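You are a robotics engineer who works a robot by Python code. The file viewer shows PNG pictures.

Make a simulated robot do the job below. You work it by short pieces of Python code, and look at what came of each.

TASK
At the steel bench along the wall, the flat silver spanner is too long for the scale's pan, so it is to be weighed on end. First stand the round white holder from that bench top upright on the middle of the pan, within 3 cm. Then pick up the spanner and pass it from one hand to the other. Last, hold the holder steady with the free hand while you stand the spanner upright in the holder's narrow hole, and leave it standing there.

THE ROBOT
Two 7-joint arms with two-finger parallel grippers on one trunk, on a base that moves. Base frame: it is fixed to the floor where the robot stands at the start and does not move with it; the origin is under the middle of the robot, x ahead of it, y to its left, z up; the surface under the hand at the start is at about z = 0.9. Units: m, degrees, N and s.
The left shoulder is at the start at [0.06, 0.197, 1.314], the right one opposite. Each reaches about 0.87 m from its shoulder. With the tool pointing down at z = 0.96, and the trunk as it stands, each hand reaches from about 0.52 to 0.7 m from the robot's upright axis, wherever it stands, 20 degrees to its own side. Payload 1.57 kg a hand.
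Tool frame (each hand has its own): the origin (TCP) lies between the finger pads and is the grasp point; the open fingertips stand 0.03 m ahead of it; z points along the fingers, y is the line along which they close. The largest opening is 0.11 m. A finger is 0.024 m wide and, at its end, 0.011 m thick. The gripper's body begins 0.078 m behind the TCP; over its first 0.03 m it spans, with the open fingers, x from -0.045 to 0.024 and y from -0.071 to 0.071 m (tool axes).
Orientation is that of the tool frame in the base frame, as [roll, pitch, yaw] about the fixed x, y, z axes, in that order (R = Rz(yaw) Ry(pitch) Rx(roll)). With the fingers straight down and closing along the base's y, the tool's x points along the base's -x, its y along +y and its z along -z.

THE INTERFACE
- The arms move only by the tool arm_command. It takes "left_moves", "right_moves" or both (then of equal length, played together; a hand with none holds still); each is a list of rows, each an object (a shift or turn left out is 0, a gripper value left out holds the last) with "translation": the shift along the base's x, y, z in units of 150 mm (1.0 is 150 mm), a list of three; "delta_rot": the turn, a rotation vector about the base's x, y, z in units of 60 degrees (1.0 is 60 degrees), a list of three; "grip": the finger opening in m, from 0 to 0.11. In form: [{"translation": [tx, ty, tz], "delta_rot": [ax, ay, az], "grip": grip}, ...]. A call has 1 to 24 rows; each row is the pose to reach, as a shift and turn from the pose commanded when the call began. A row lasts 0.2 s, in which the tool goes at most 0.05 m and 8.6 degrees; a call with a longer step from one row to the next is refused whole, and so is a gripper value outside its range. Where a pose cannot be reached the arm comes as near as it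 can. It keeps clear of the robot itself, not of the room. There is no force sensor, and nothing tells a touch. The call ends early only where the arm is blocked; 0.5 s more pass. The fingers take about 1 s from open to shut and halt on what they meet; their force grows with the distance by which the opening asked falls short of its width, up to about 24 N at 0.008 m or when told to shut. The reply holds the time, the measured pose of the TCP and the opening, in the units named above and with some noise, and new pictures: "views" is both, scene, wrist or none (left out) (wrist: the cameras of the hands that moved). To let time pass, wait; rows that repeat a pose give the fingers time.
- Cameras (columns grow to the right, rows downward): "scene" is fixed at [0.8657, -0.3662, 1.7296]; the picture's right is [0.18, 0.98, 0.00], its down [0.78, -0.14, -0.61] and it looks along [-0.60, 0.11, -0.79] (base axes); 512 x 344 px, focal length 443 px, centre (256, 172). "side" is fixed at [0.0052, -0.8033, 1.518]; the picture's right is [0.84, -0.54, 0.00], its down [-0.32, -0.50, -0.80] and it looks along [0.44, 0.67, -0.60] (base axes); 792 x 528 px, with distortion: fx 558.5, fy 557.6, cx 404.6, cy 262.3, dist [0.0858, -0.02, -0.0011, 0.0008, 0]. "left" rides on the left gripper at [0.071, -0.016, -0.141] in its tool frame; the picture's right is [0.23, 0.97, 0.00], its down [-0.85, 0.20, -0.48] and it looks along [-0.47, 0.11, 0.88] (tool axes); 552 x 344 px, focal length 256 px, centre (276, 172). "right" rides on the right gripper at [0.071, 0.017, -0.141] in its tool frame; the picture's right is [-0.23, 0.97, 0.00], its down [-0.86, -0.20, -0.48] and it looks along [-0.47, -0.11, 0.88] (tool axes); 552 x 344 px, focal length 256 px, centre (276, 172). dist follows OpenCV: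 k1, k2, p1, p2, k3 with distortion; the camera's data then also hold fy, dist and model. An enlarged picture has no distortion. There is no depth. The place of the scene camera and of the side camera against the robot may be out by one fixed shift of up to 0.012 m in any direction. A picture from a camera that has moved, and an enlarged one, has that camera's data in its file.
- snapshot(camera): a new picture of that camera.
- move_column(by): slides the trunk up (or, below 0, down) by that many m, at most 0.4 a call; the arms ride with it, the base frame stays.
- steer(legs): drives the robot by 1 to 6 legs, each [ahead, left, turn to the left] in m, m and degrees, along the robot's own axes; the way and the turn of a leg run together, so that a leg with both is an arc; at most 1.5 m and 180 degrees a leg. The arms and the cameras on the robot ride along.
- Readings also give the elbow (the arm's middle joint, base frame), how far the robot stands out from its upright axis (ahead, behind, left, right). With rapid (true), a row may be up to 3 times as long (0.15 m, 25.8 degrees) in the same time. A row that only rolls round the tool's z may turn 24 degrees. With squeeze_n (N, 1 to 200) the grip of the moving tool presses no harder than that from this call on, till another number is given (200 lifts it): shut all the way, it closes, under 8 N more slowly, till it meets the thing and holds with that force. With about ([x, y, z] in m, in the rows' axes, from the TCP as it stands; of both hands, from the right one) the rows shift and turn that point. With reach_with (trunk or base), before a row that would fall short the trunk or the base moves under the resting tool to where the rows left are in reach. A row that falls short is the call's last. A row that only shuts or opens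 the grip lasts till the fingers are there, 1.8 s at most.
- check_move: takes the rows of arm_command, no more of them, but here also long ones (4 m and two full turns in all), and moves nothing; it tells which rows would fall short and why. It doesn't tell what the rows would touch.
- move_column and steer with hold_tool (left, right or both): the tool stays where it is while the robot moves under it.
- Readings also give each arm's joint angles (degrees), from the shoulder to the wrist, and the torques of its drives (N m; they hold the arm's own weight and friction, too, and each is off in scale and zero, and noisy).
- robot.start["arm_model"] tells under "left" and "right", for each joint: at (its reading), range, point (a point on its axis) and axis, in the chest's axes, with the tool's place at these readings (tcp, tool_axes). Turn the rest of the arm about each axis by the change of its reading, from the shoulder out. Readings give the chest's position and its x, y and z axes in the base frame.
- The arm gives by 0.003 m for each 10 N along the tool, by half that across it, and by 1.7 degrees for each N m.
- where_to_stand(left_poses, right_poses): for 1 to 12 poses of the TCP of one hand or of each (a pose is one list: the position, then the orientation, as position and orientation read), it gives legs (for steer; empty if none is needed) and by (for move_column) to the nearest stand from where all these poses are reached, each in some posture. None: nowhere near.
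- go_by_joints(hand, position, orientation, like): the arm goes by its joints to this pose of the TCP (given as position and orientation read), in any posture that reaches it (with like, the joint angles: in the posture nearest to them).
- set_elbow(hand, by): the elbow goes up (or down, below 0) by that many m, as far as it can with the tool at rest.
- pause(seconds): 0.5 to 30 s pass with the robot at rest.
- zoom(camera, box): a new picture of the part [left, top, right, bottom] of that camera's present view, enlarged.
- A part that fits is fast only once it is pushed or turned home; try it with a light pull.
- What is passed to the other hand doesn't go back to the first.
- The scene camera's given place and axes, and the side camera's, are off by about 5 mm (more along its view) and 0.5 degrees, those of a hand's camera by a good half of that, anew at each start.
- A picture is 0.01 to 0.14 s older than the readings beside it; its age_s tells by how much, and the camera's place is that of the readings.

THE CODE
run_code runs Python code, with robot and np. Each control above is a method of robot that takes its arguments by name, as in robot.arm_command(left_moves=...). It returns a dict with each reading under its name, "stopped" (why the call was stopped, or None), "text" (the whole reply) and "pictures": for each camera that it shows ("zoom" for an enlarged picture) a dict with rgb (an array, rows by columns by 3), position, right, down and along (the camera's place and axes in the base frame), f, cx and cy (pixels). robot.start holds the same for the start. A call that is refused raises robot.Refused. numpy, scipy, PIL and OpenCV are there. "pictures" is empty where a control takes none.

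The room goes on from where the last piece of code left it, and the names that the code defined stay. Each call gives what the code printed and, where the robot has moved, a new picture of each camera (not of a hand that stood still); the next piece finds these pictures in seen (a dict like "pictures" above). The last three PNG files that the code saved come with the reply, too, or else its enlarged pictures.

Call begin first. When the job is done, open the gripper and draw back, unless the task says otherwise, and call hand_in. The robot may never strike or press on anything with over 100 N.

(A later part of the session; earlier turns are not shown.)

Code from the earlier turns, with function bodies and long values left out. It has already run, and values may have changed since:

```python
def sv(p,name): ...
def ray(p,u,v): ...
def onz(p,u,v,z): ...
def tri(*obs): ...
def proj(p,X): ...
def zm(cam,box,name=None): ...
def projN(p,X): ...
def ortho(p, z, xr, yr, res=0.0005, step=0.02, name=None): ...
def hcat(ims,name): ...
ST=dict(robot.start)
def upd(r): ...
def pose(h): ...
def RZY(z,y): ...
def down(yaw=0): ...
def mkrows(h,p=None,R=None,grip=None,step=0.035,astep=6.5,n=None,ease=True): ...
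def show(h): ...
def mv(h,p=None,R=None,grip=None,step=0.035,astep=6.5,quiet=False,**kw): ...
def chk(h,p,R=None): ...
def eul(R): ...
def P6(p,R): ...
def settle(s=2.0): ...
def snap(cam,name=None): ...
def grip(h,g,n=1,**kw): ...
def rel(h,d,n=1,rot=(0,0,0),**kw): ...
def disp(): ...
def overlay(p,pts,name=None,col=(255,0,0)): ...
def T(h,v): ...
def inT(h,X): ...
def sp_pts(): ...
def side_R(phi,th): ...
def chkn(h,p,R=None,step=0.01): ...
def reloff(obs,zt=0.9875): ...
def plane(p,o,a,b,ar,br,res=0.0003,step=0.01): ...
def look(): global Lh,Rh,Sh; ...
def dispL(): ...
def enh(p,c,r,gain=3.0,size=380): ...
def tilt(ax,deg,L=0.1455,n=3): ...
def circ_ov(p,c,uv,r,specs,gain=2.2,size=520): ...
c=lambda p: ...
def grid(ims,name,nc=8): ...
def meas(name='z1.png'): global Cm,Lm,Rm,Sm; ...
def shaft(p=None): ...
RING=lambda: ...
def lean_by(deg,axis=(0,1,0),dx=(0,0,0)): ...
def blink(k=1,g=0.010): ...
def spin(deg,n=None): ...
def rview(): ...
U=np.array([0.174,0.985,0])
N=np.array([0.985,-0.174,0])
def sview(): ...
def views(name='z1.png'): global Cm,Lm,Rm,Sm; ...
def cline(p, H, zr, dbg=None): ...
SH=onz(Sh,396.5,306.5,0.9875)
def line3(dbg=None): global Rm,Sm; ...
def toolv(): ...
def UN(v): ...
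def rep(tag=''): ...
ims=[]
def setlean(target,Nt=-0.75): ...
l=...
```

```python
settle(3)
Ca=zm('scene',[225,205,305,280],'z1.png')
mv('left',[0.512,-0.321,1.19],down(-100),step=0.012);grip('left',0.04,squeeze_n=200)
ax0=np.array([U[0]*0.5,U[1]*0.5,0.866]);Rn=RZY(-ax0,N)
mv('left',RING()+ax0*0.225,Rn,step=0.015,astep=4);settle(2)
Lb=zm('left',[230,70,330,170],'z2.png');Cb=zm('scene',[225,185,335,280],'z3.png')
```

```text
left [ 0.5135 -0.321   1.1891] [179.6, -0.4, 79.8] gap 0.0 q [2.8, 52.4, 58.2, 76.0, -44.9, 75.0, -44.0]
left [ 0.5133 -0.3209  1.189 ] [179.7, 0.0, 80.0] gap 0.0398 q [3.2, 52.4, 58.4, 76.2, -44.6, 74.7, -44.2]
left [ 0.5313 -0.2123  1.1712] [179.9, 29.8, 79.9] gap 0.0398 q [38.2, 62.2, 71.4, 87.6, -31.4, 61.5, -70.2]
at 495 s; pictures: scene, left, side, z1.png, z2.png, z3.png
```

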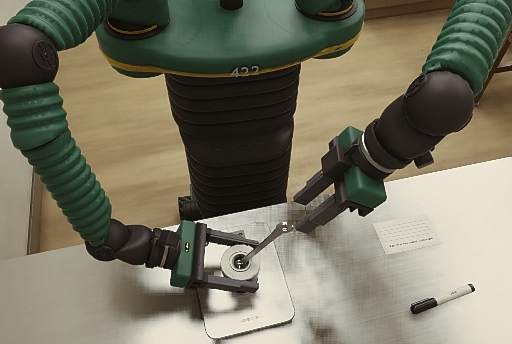

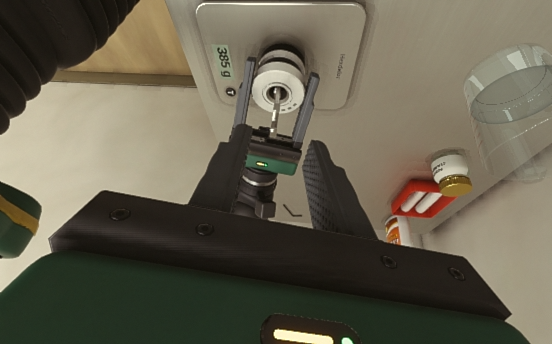

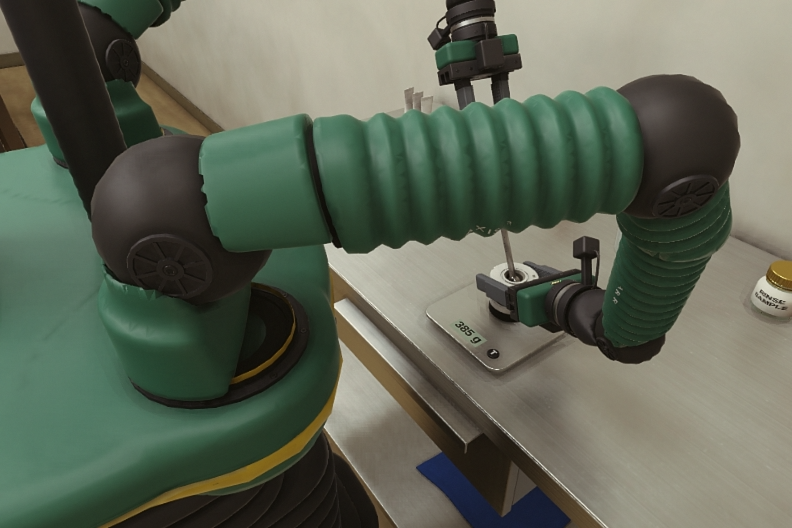

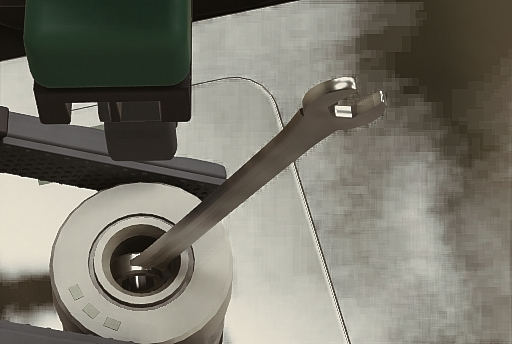

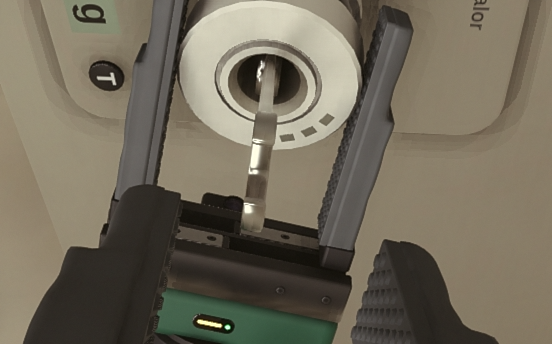

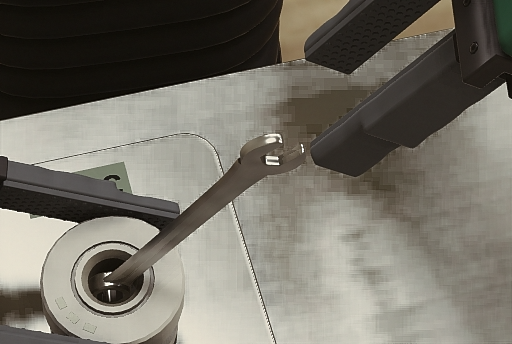

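```python
X,e=reloff([(Lb,(269,80),(258,172)),(Cb,(116,277),(271,158))]);print(X,e)
HL=onz(Lb,269,80,0.9875);print(HL)
Hd=np.array([0.5113,-0.3215,0.9875])+X
rc=np.array([0.5113,-0.3215,0.976])-U*0.002
axd=Hd-rc;print(np.linalg.norm(axd));axd/=np.linalg.norm(axd);print(np.degrees(np.arccos(axd[2])),np.degrees(np.arctan2(axd[1],axd[0])))
yv=np.cross(axd,[0,0,1]);yv/=np.linalg.norm(yv);print(yv)
Rn=RZY(-axd,yv)
mv('left',rc+axd*0.19,Rn,step=0.008);
mv('left',rc+axd*0.142,Rn,grip=0.03,step=0.008);settle(1.5)
Lb=zm('left',[220,70,340,220],'z2.png');Cb=zm('scene',[225,185,335,280],'z3.png')
```

```text
[0.0088 0.0714 0.1149] [0.0015, 0.0015]
[ 0.5155 -0.3155  0.9875]
0.14643572097921845
30.326198486166586 82.85481343292525
[ 0.9922 -0.1244  0.    ]
left [ 0.5226 -0.2284  1.1398] [-179.6, 30.3, 83.0] gap 0.0398 q [37.6, 64.4, 69.7, 92.3, -34.6, 54.5, -65.2]
left [ 0.521  -0.2512  1.098 ] [179.8, 30.3, 82.8] gap 0.0299 q [33.4, 67.5, 65.5, 92.8, -37.2, 48.5, -63.8]
at 500 s; pictures: scene, left, side, z2.png, z3.png
```

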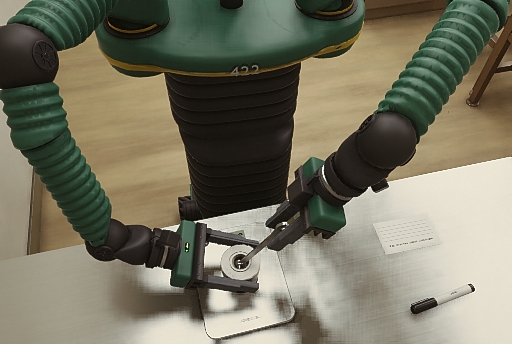

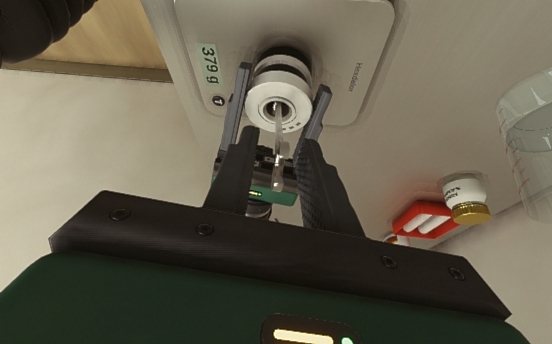

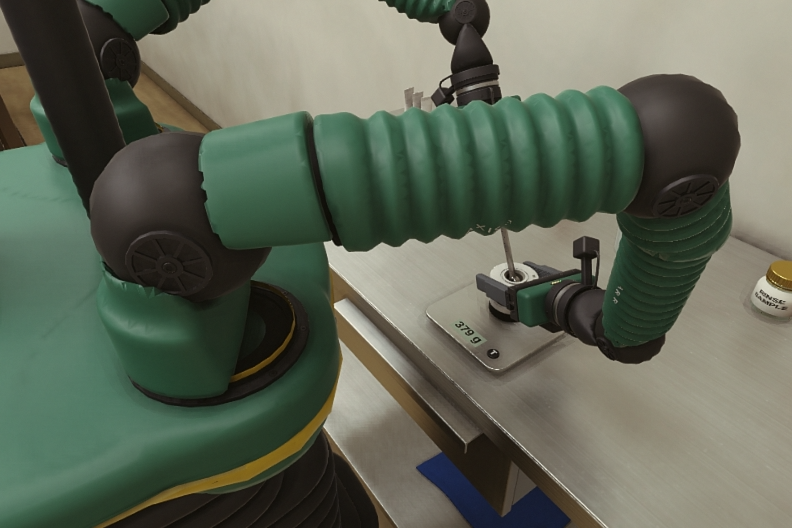

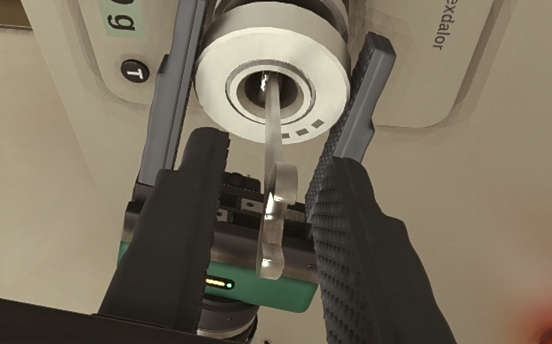

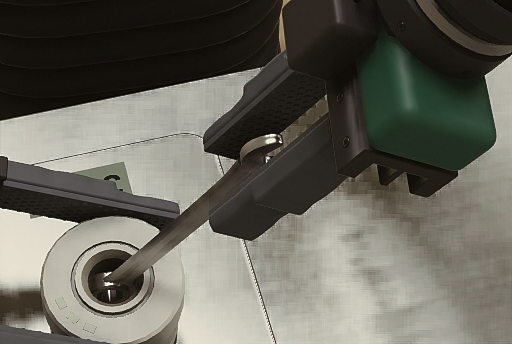

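```python
grip('left',0.012);grip('left',0.0,n=3,squeeze_n=200)
rel('left',[0,0.0005,0.0015],1)
for i in range(3):
    lean_by(10.1,axis=yv)
spin(-3);settle(1.5);show('left')
l,x=rep('plumb')
for it in range(4):
    if abs(x[1]+0.7)<0.5 and abs(l[1])<0.25 and abs(l[0]+0.0)<0.4:break
    ab=RING()-pose('left')[0]
    rel('left',N*(-0.7-x[1])*0.001*0.7+U*(2.0-x[0])*0.0007,2,rot=-U*(l[1] if abs(l[1])>0.2 else 0)+N*(l[0] if abs(l[0])>0.3 else 0),about=[float(a) for a in ab]);settle(0.7)
    l,x=rep('adjust')
views()
```

```text
left [ 0.5203 -0.2521  1.1006] [179.8, 30.3, 82.9] gap 0.0119 q [33.4, 67.4, 65.6, 92.7, -37.1, 48.7, -63.8]
left [ 0.5205 -0.2518  1.0991] [179.8, 30.4, 82.9] gap 0.0054 q [33.5, 67.4, 65.6, 93.0, -37.1, 48.4, -63.7]
left [ 0.512  -0.3234  1.1211] [179.8, 0.0, 79.7] gap 0.0054 q [0.7, 56.0, 51.5, 80.2, -45.6, 65.2, -42.8]
plumb lean U,N [-0.04 -0.25] ring U,N [-0.07 -0.51] (0.02, 0.01) tcp [ 0.512  -0.3234  1.1211] tool [ 0.  -0.2] gap 0.0054
adjust lean U,N [-0.13 -0.23] ring U,N [ 1.64 -0.95] (0.02, 0.02) tcp [ 0.5105 -0.322   1.1201] tool [ 0.  -0.2] gap 0.0054
at 513 s; pictures: scene, left, side, z1.png
```

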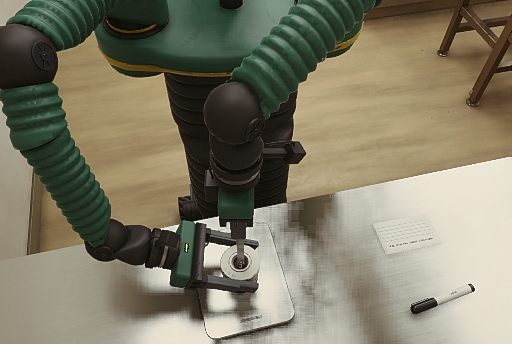

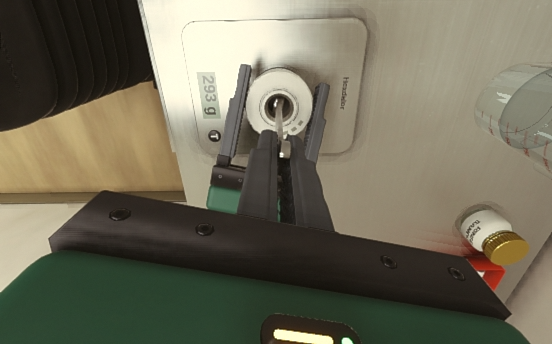

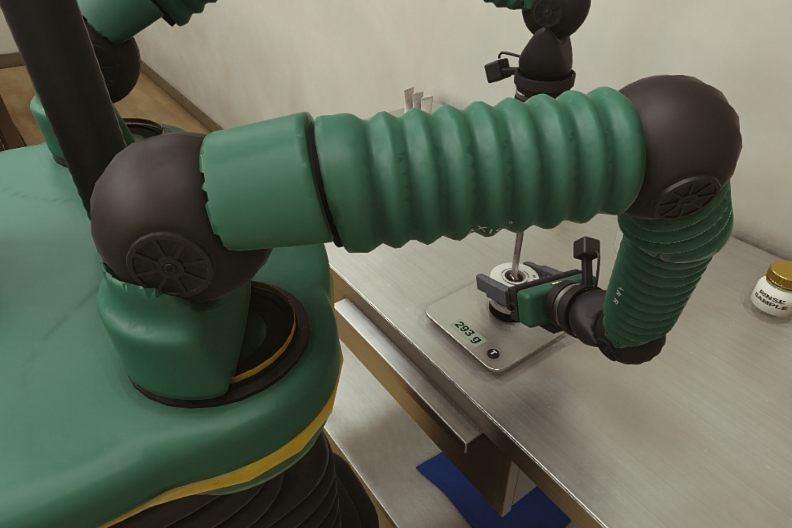

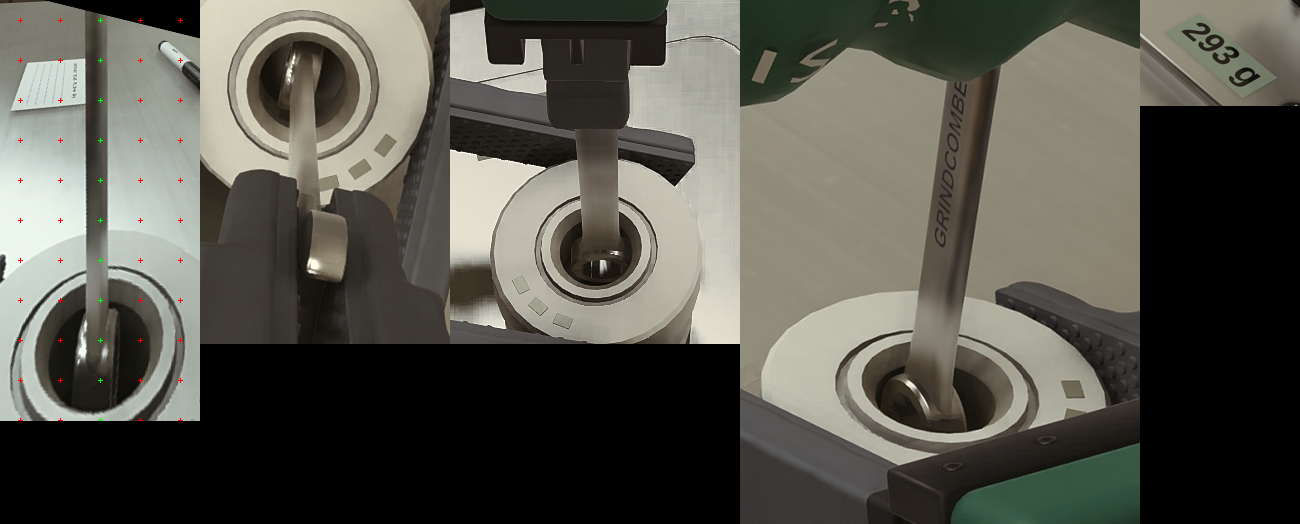

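```python
rel('left',[0,0,0],2,rot=N*0.8);settle(0.6);l,x=rep('wall')
r=upd(robot.arm_command(left_moves=[{'translation':list(map(float,(np.array([0,0,-0.002])+U*0.0004)/0.15)),'grip':0.0},{'translation':list(map(float,(np.array([0,0,-0.0035])+U*0.0008)/0.15)),'grip':0.0}],squeeze_n=2));settle(0.8)
l,x=rep('floor');ims=[dispL()]
for it in range(4):
    if l[0]>0.55:break
    rel('left',U*np.radians(0.8-l[0])*0.145*0.7+np.array([0,0,-0.0007]),2);settle(0.8);l,x=rep('lean');ims.append(dispL())
views();hcat(ims,'z2.png')
```

```text
wall lean U,N [-0.95 -0.11] ring U,N [ 2.77 -0.13] (0.02, 0.02) tcp [ 0.5123 -0.3225  1.1208] tool [-0.6 -0. ] gap 0.0052
floor lean U,N [-0.62  0.19] ring U,N [ 2.48 -0.89] (0.02, 0.02) tcp [ 0.5121 -0.3226  1.1184] tool [-1.   0.2] gap 0.0058
lean lean U,N [0.7  0.06] ring U,N [ 2.51 -0.8 ] (0.03, 0.02) tcp [ 0.5124 -0.318   1.1177] tool [-0.7  0.1] gap 0.0058
at 517 s; pictures: scene, left, side, z1.png, z2.png
```

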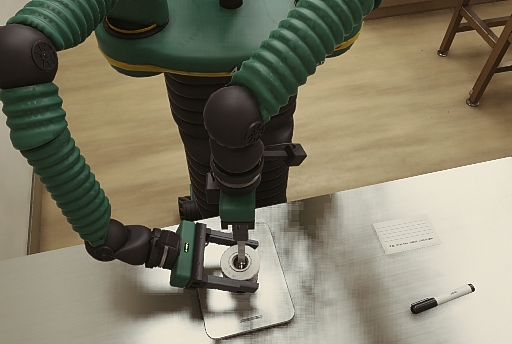

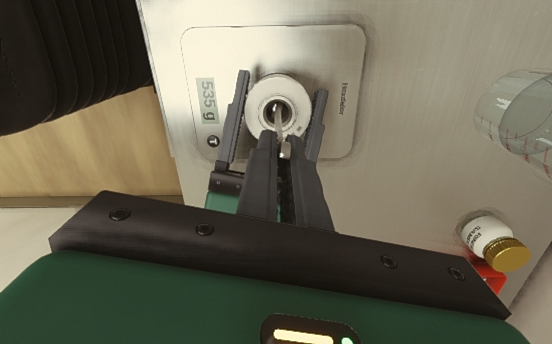

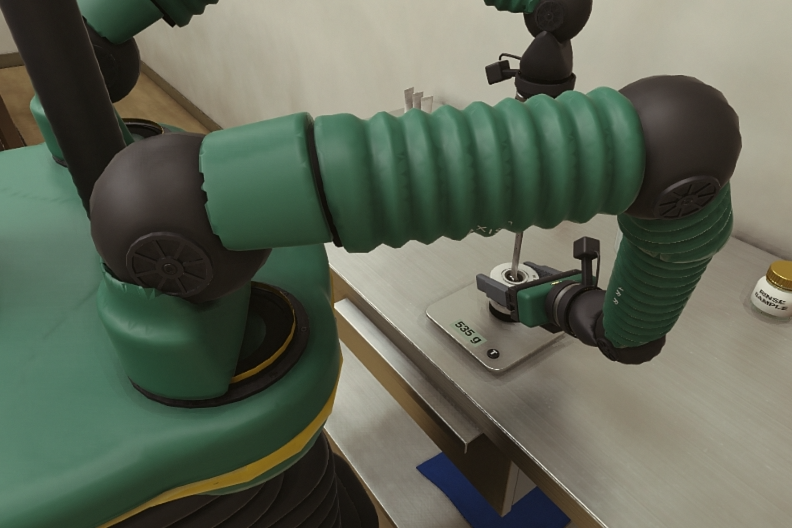

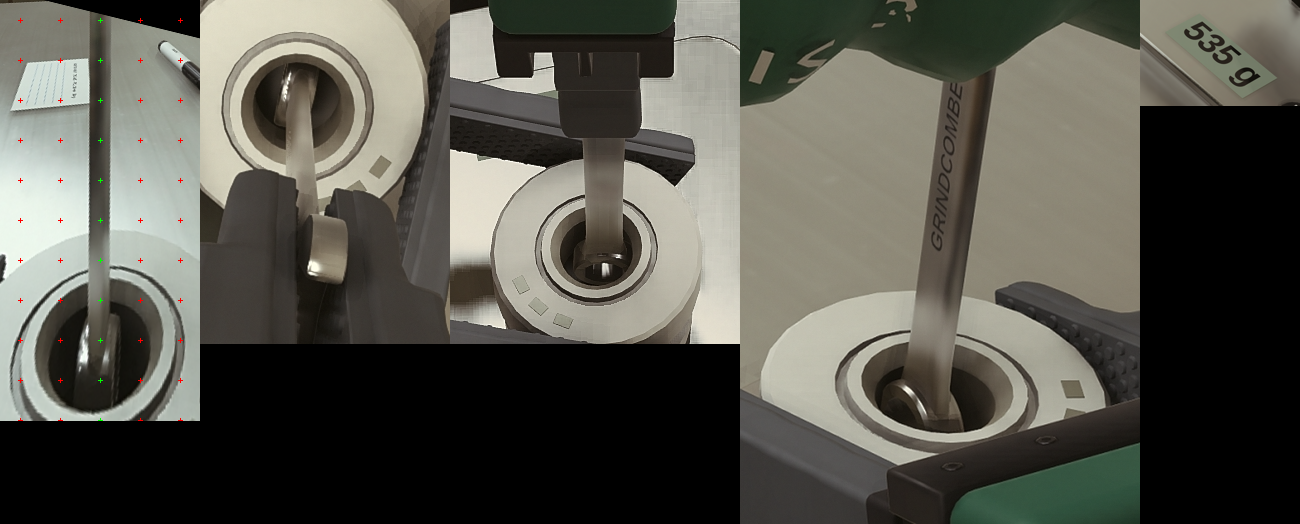

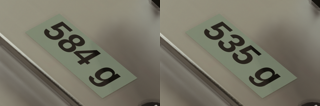

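```python
d=(np.array([0,0,-0.0006])+U*0.0003)/0.15
r=upd(robot.arm_command(left_moves=[{'translation':list(map(float,d)),'grip':0.011}]))
t0=ST['time'];l,x=rep('t=0')
for dt in (0.5,0.5,1,2,4,8):
    if l[0]>6 or l[0]<-3:break
    settle(dt);l,x=rep('t=%.1f'%(ST['time']-t0))
views()
```

```text
t=0 lean U,N [0.9  0.04] ring U,N [ 2.47 -0.8 ] (0.03, 0.02) tcp [ 0.5144 -0.3186  1.1151] tool [-0.8  0.2] gap 0.0103
t=0.5 lean U,N [0.96 0.04] ring U,N [ 2.43 -0.81] (0.02, 0.02) tcp [ 0.5144 -0.3185  1.1153] tool [-0.8  0.1] gap 0.0103
t=1.0 lean U,N [0.94 0.03] ring U,N [ 2.44 -0.8 ] (0.03, 0.02) tcp [ 0.5127 -0.3177  1.1141] tool [-0.8 -0.1] gap 0.0103
t=2.0 lean U,N [0.91 0.02] ring U,N [ 2.48 -0.79] (0.03, 0.02) tcp [ 0.5126 -0.3178  1.1141] tool [-0.7 -0. ] gap 0.0103
t=4.0 lean U,N [0.99 0.04] ring U,N [ 2.42 -0.8 ] (0.03, 0.02) tcp [ 0.5126 -0.3178  1.1141] tool [-0.7 -0. ] gap 0.0103
t=8.0 lean U,N [1.05 0.02] ring U,N [ 2.44 -0.78] (0.04, 0.02) tcp [ 0.5126 -0.3178  1.1141] tool [-0.7 -0. ] gap 0.0103
t=16.0 lean U,N [ 1.13 -0.05] ring U,N [ 2.52 -0.71] (0.03, 0.02) tcp [ 0.5126 -0.3178  1.1141] tool [-0.7 -0. ] gap 0.0103
at 534 s; pictures: scene, left, side, z1.png
```

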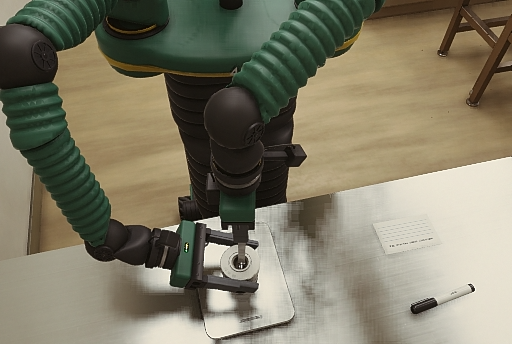

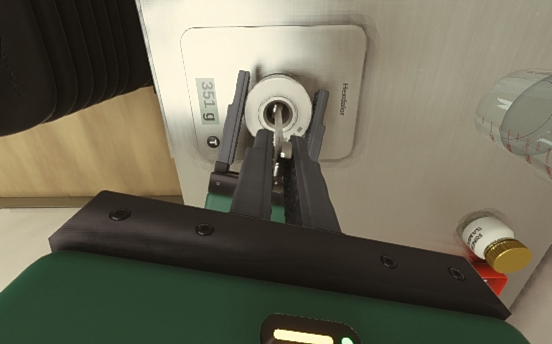

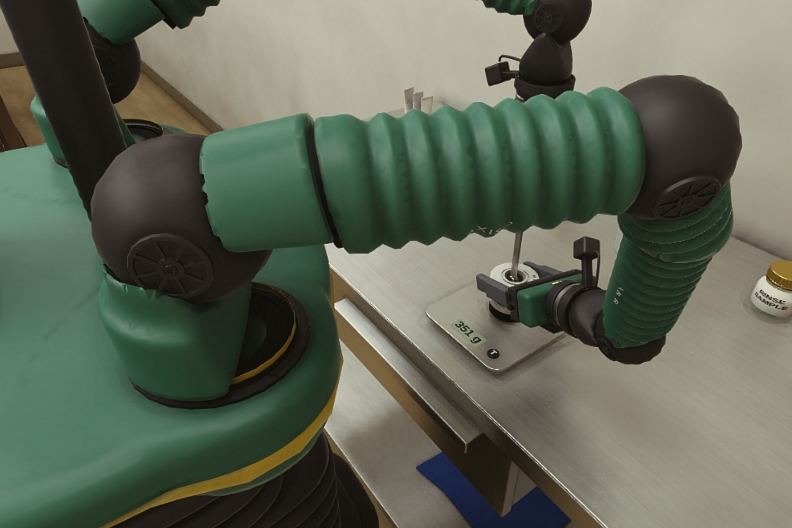

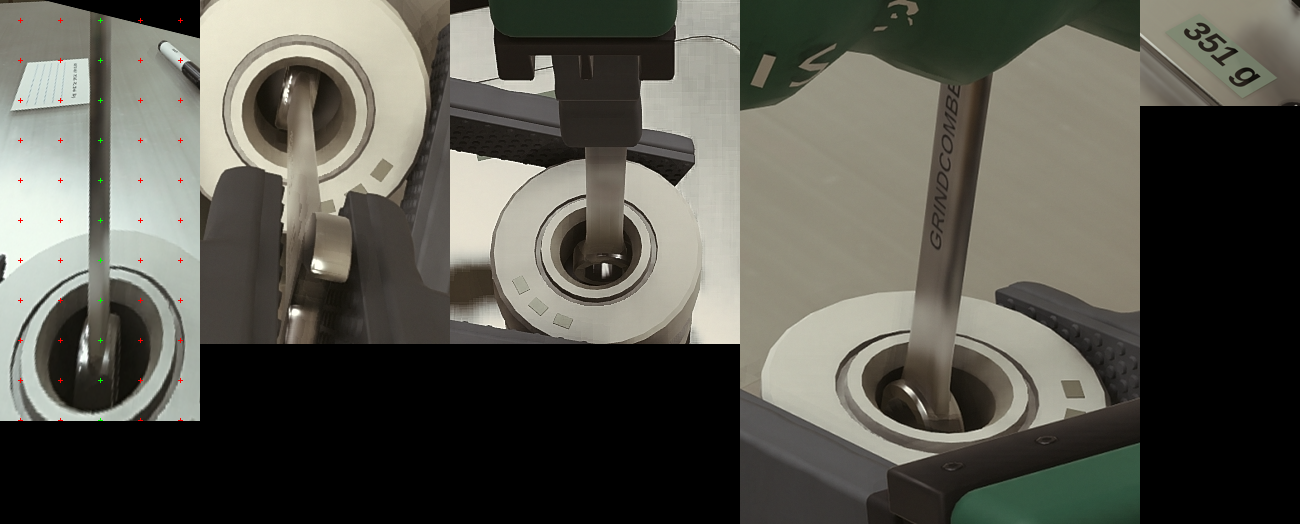

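```python
grip('left',0.022,squeeze_n=200)
l,x=rep('left wide')
grip('right',0.11)
l,x=rep('right open')
settle(1.0);l,x=rep('+1s')
views()
```

```text
left [ 0.513  -0.3179  1.1146] [-179.9, -0.8, 79.8] gap 0.0216 q [0.9, 57.0, 51.9, 79.7, -47.0, 66.2, -42.5]
left wide lean U,N [ 1.2  -0.04] ring U,N [ 2.46 -0.71] (0.03, 0.02) tcp [ 0.513  -0.3179  1.1146] tool [-0.8  0.1] gap 0.0216
right [ 0.5138 -0.3191  0.9767] [-179.2, -68.3, 79.2] gap 0.11 q [27.0, 78.2, 19.7, 89.6, 64.6, 54.2, 21.1]
right open lean U,N [1.36 0.1 ] ring U,N [ 1.99 -1.11] (0.02, 0.02) tcp [ 0.513  -0.3179  1.1146] tool [-0.8  0.2] gap 0.0216
+1s lean U,N [1.29 0.04] ring U,N [ 2.  -1.1] (0.02, 0.02) tcp [ 0.5131 -0.3179  1.1145] tool [-0.8  0.2] gap 0.0216
at 536 s; pictures: scene, right, left, side, z1.png
```

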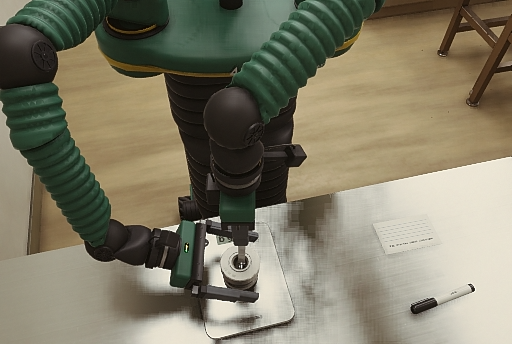

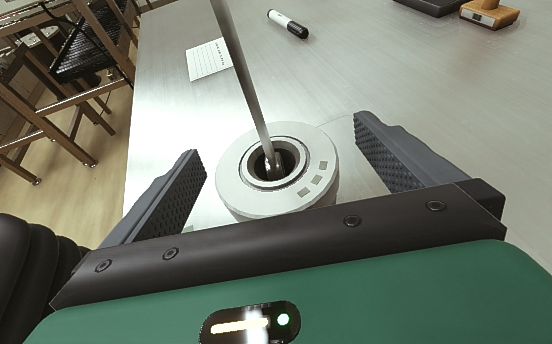

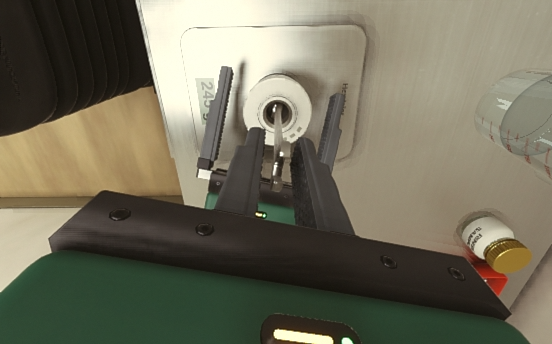

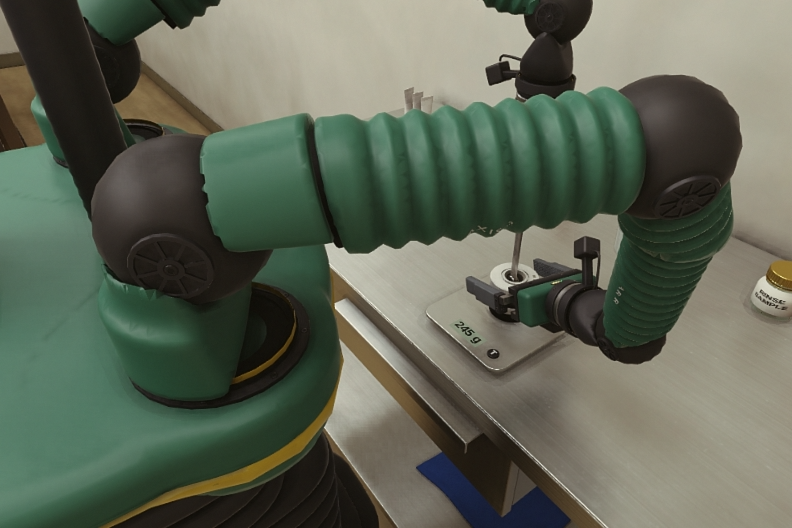

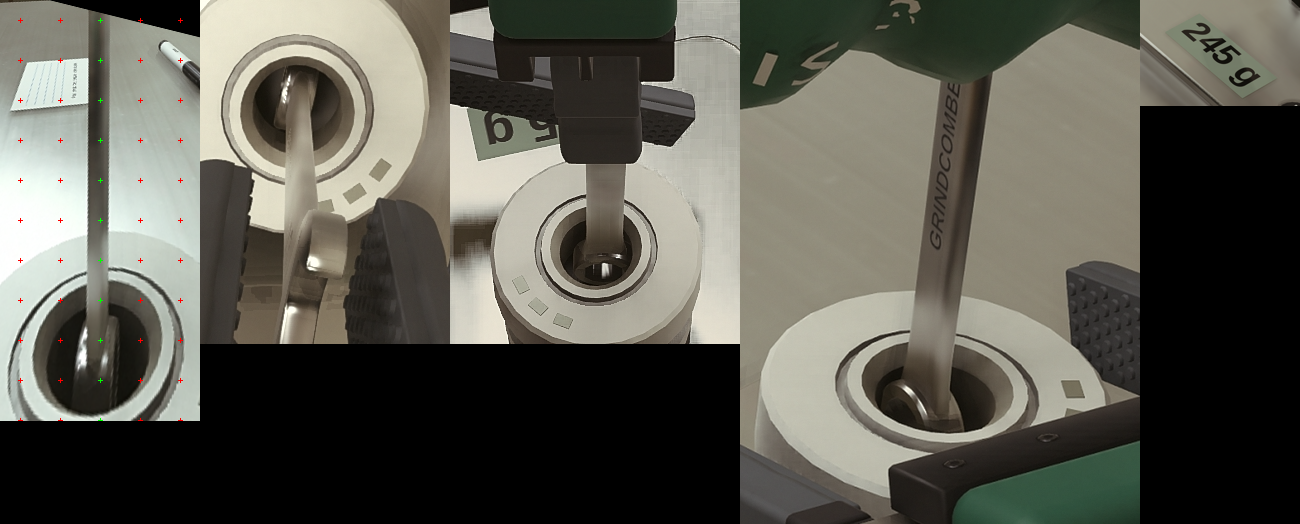

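```python
grip('left',0.09)
zr=pose('right')[1].apply([0,0,1])
Lp=[np.array([0,0,z]) for z in (0.008,0.025,0.045,0.065,0.085,0.098)]+[np.array([-0.008*i,0.025*i,0.10]) for i in range(1,7)]
s=np.array([0.006,0.018,0.035,0.055,0.075,0.095,0.115,0.135,0.15,0.16,0.165,0.168])
Rp=[-zr*a+np.array([0,0,max(0,a-0.075)*0.3]) for a in s]
rows=lambda P:[{'translation':list(map(float,p/0.15))} for p in P]
r=upd(robot.arm_command(left_moves=rows(Lp),right_moves=rows(Rp)));print(r['stopped'],ST['time']);show('left');show('right')
a=zm('scene',[170,170,320,344],'z1.png')
a=zm('side',[420,200,610,380],'z2.png')
Rz=zm('right',[130,0,400,200],'z3.png')
Lz=snap('left')
n2,d2,e2=cline(zm('side',[480,222,550,295]),SH,np.arange(0.026,0.062,0.0015));print('side-view lean',np.degrees(np.arcsin(n2[2])),'before',np.degrees(np.arcsin(cline(Sm,SH,np.arange(0.026,0.062,0.0015))[0][2])))
```

```text
left [ 0.5131 -0.3175  1.1139] [-180.0, -0.9, 79.8] gap 0.0894 q [0.9, 56.9, 51.7, 80.0, -47.2, 65.9, -42.2]
None 540.2
left [ 0.4654 -0.1693  1.2143] [-180.0, -0.9, 79.9] gap 0.0894 q [34.1, 34.9, 65.5, 103.1, -35.9, 65.7, -56.5]
right [ 0.487 -0.474  1.065] [-179.2, -68.3, 79.2] gap 0.11 q [40.1, 63.9, 11.7, 92.0, 53.0, 72.1, 28.1]
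side-view lean -0.6815891175229684 before -0.7344596378165538
at 540 s; pictures: scene, right, left, side, z1.png, z2.png, z3.png
```

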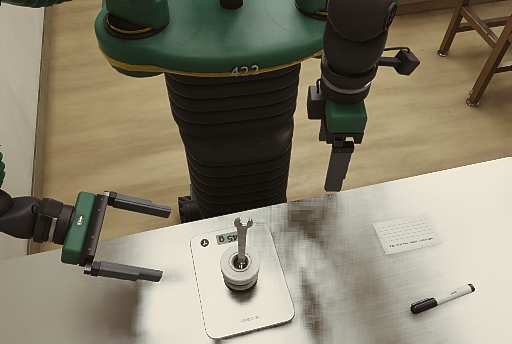

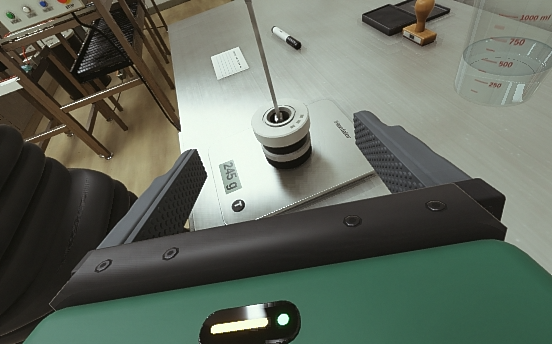

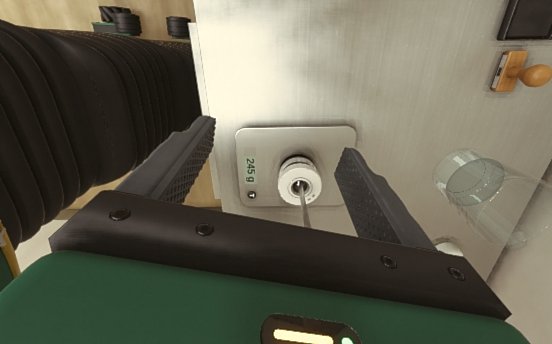

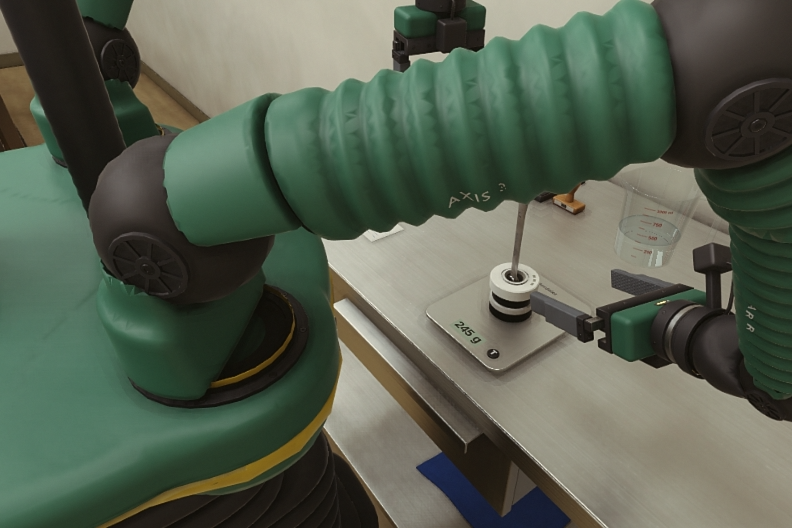

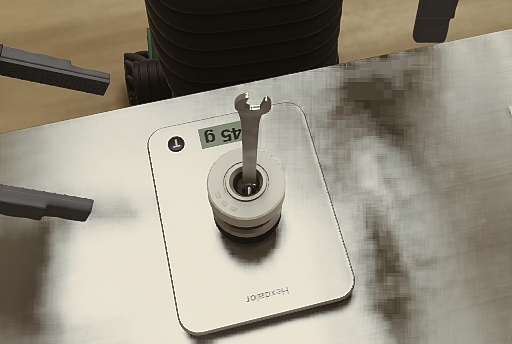

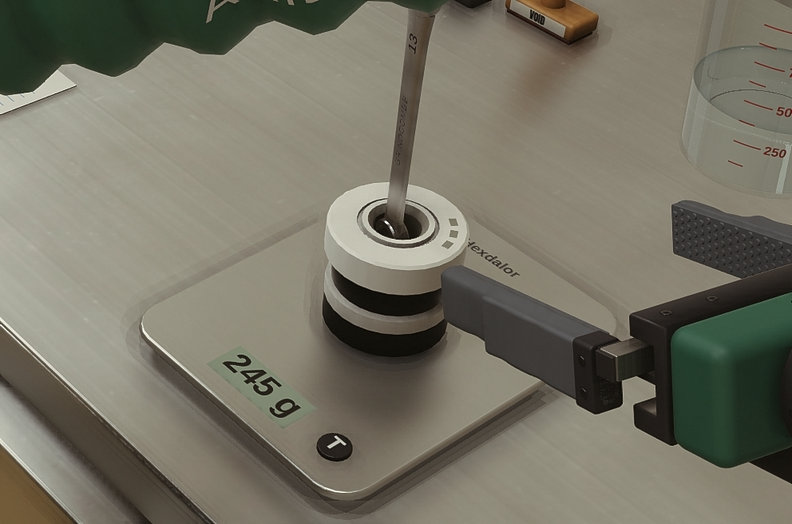

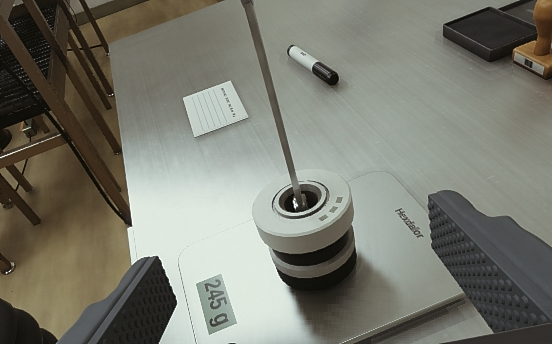

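Request:
hand_in()

```text
Handed in.
```

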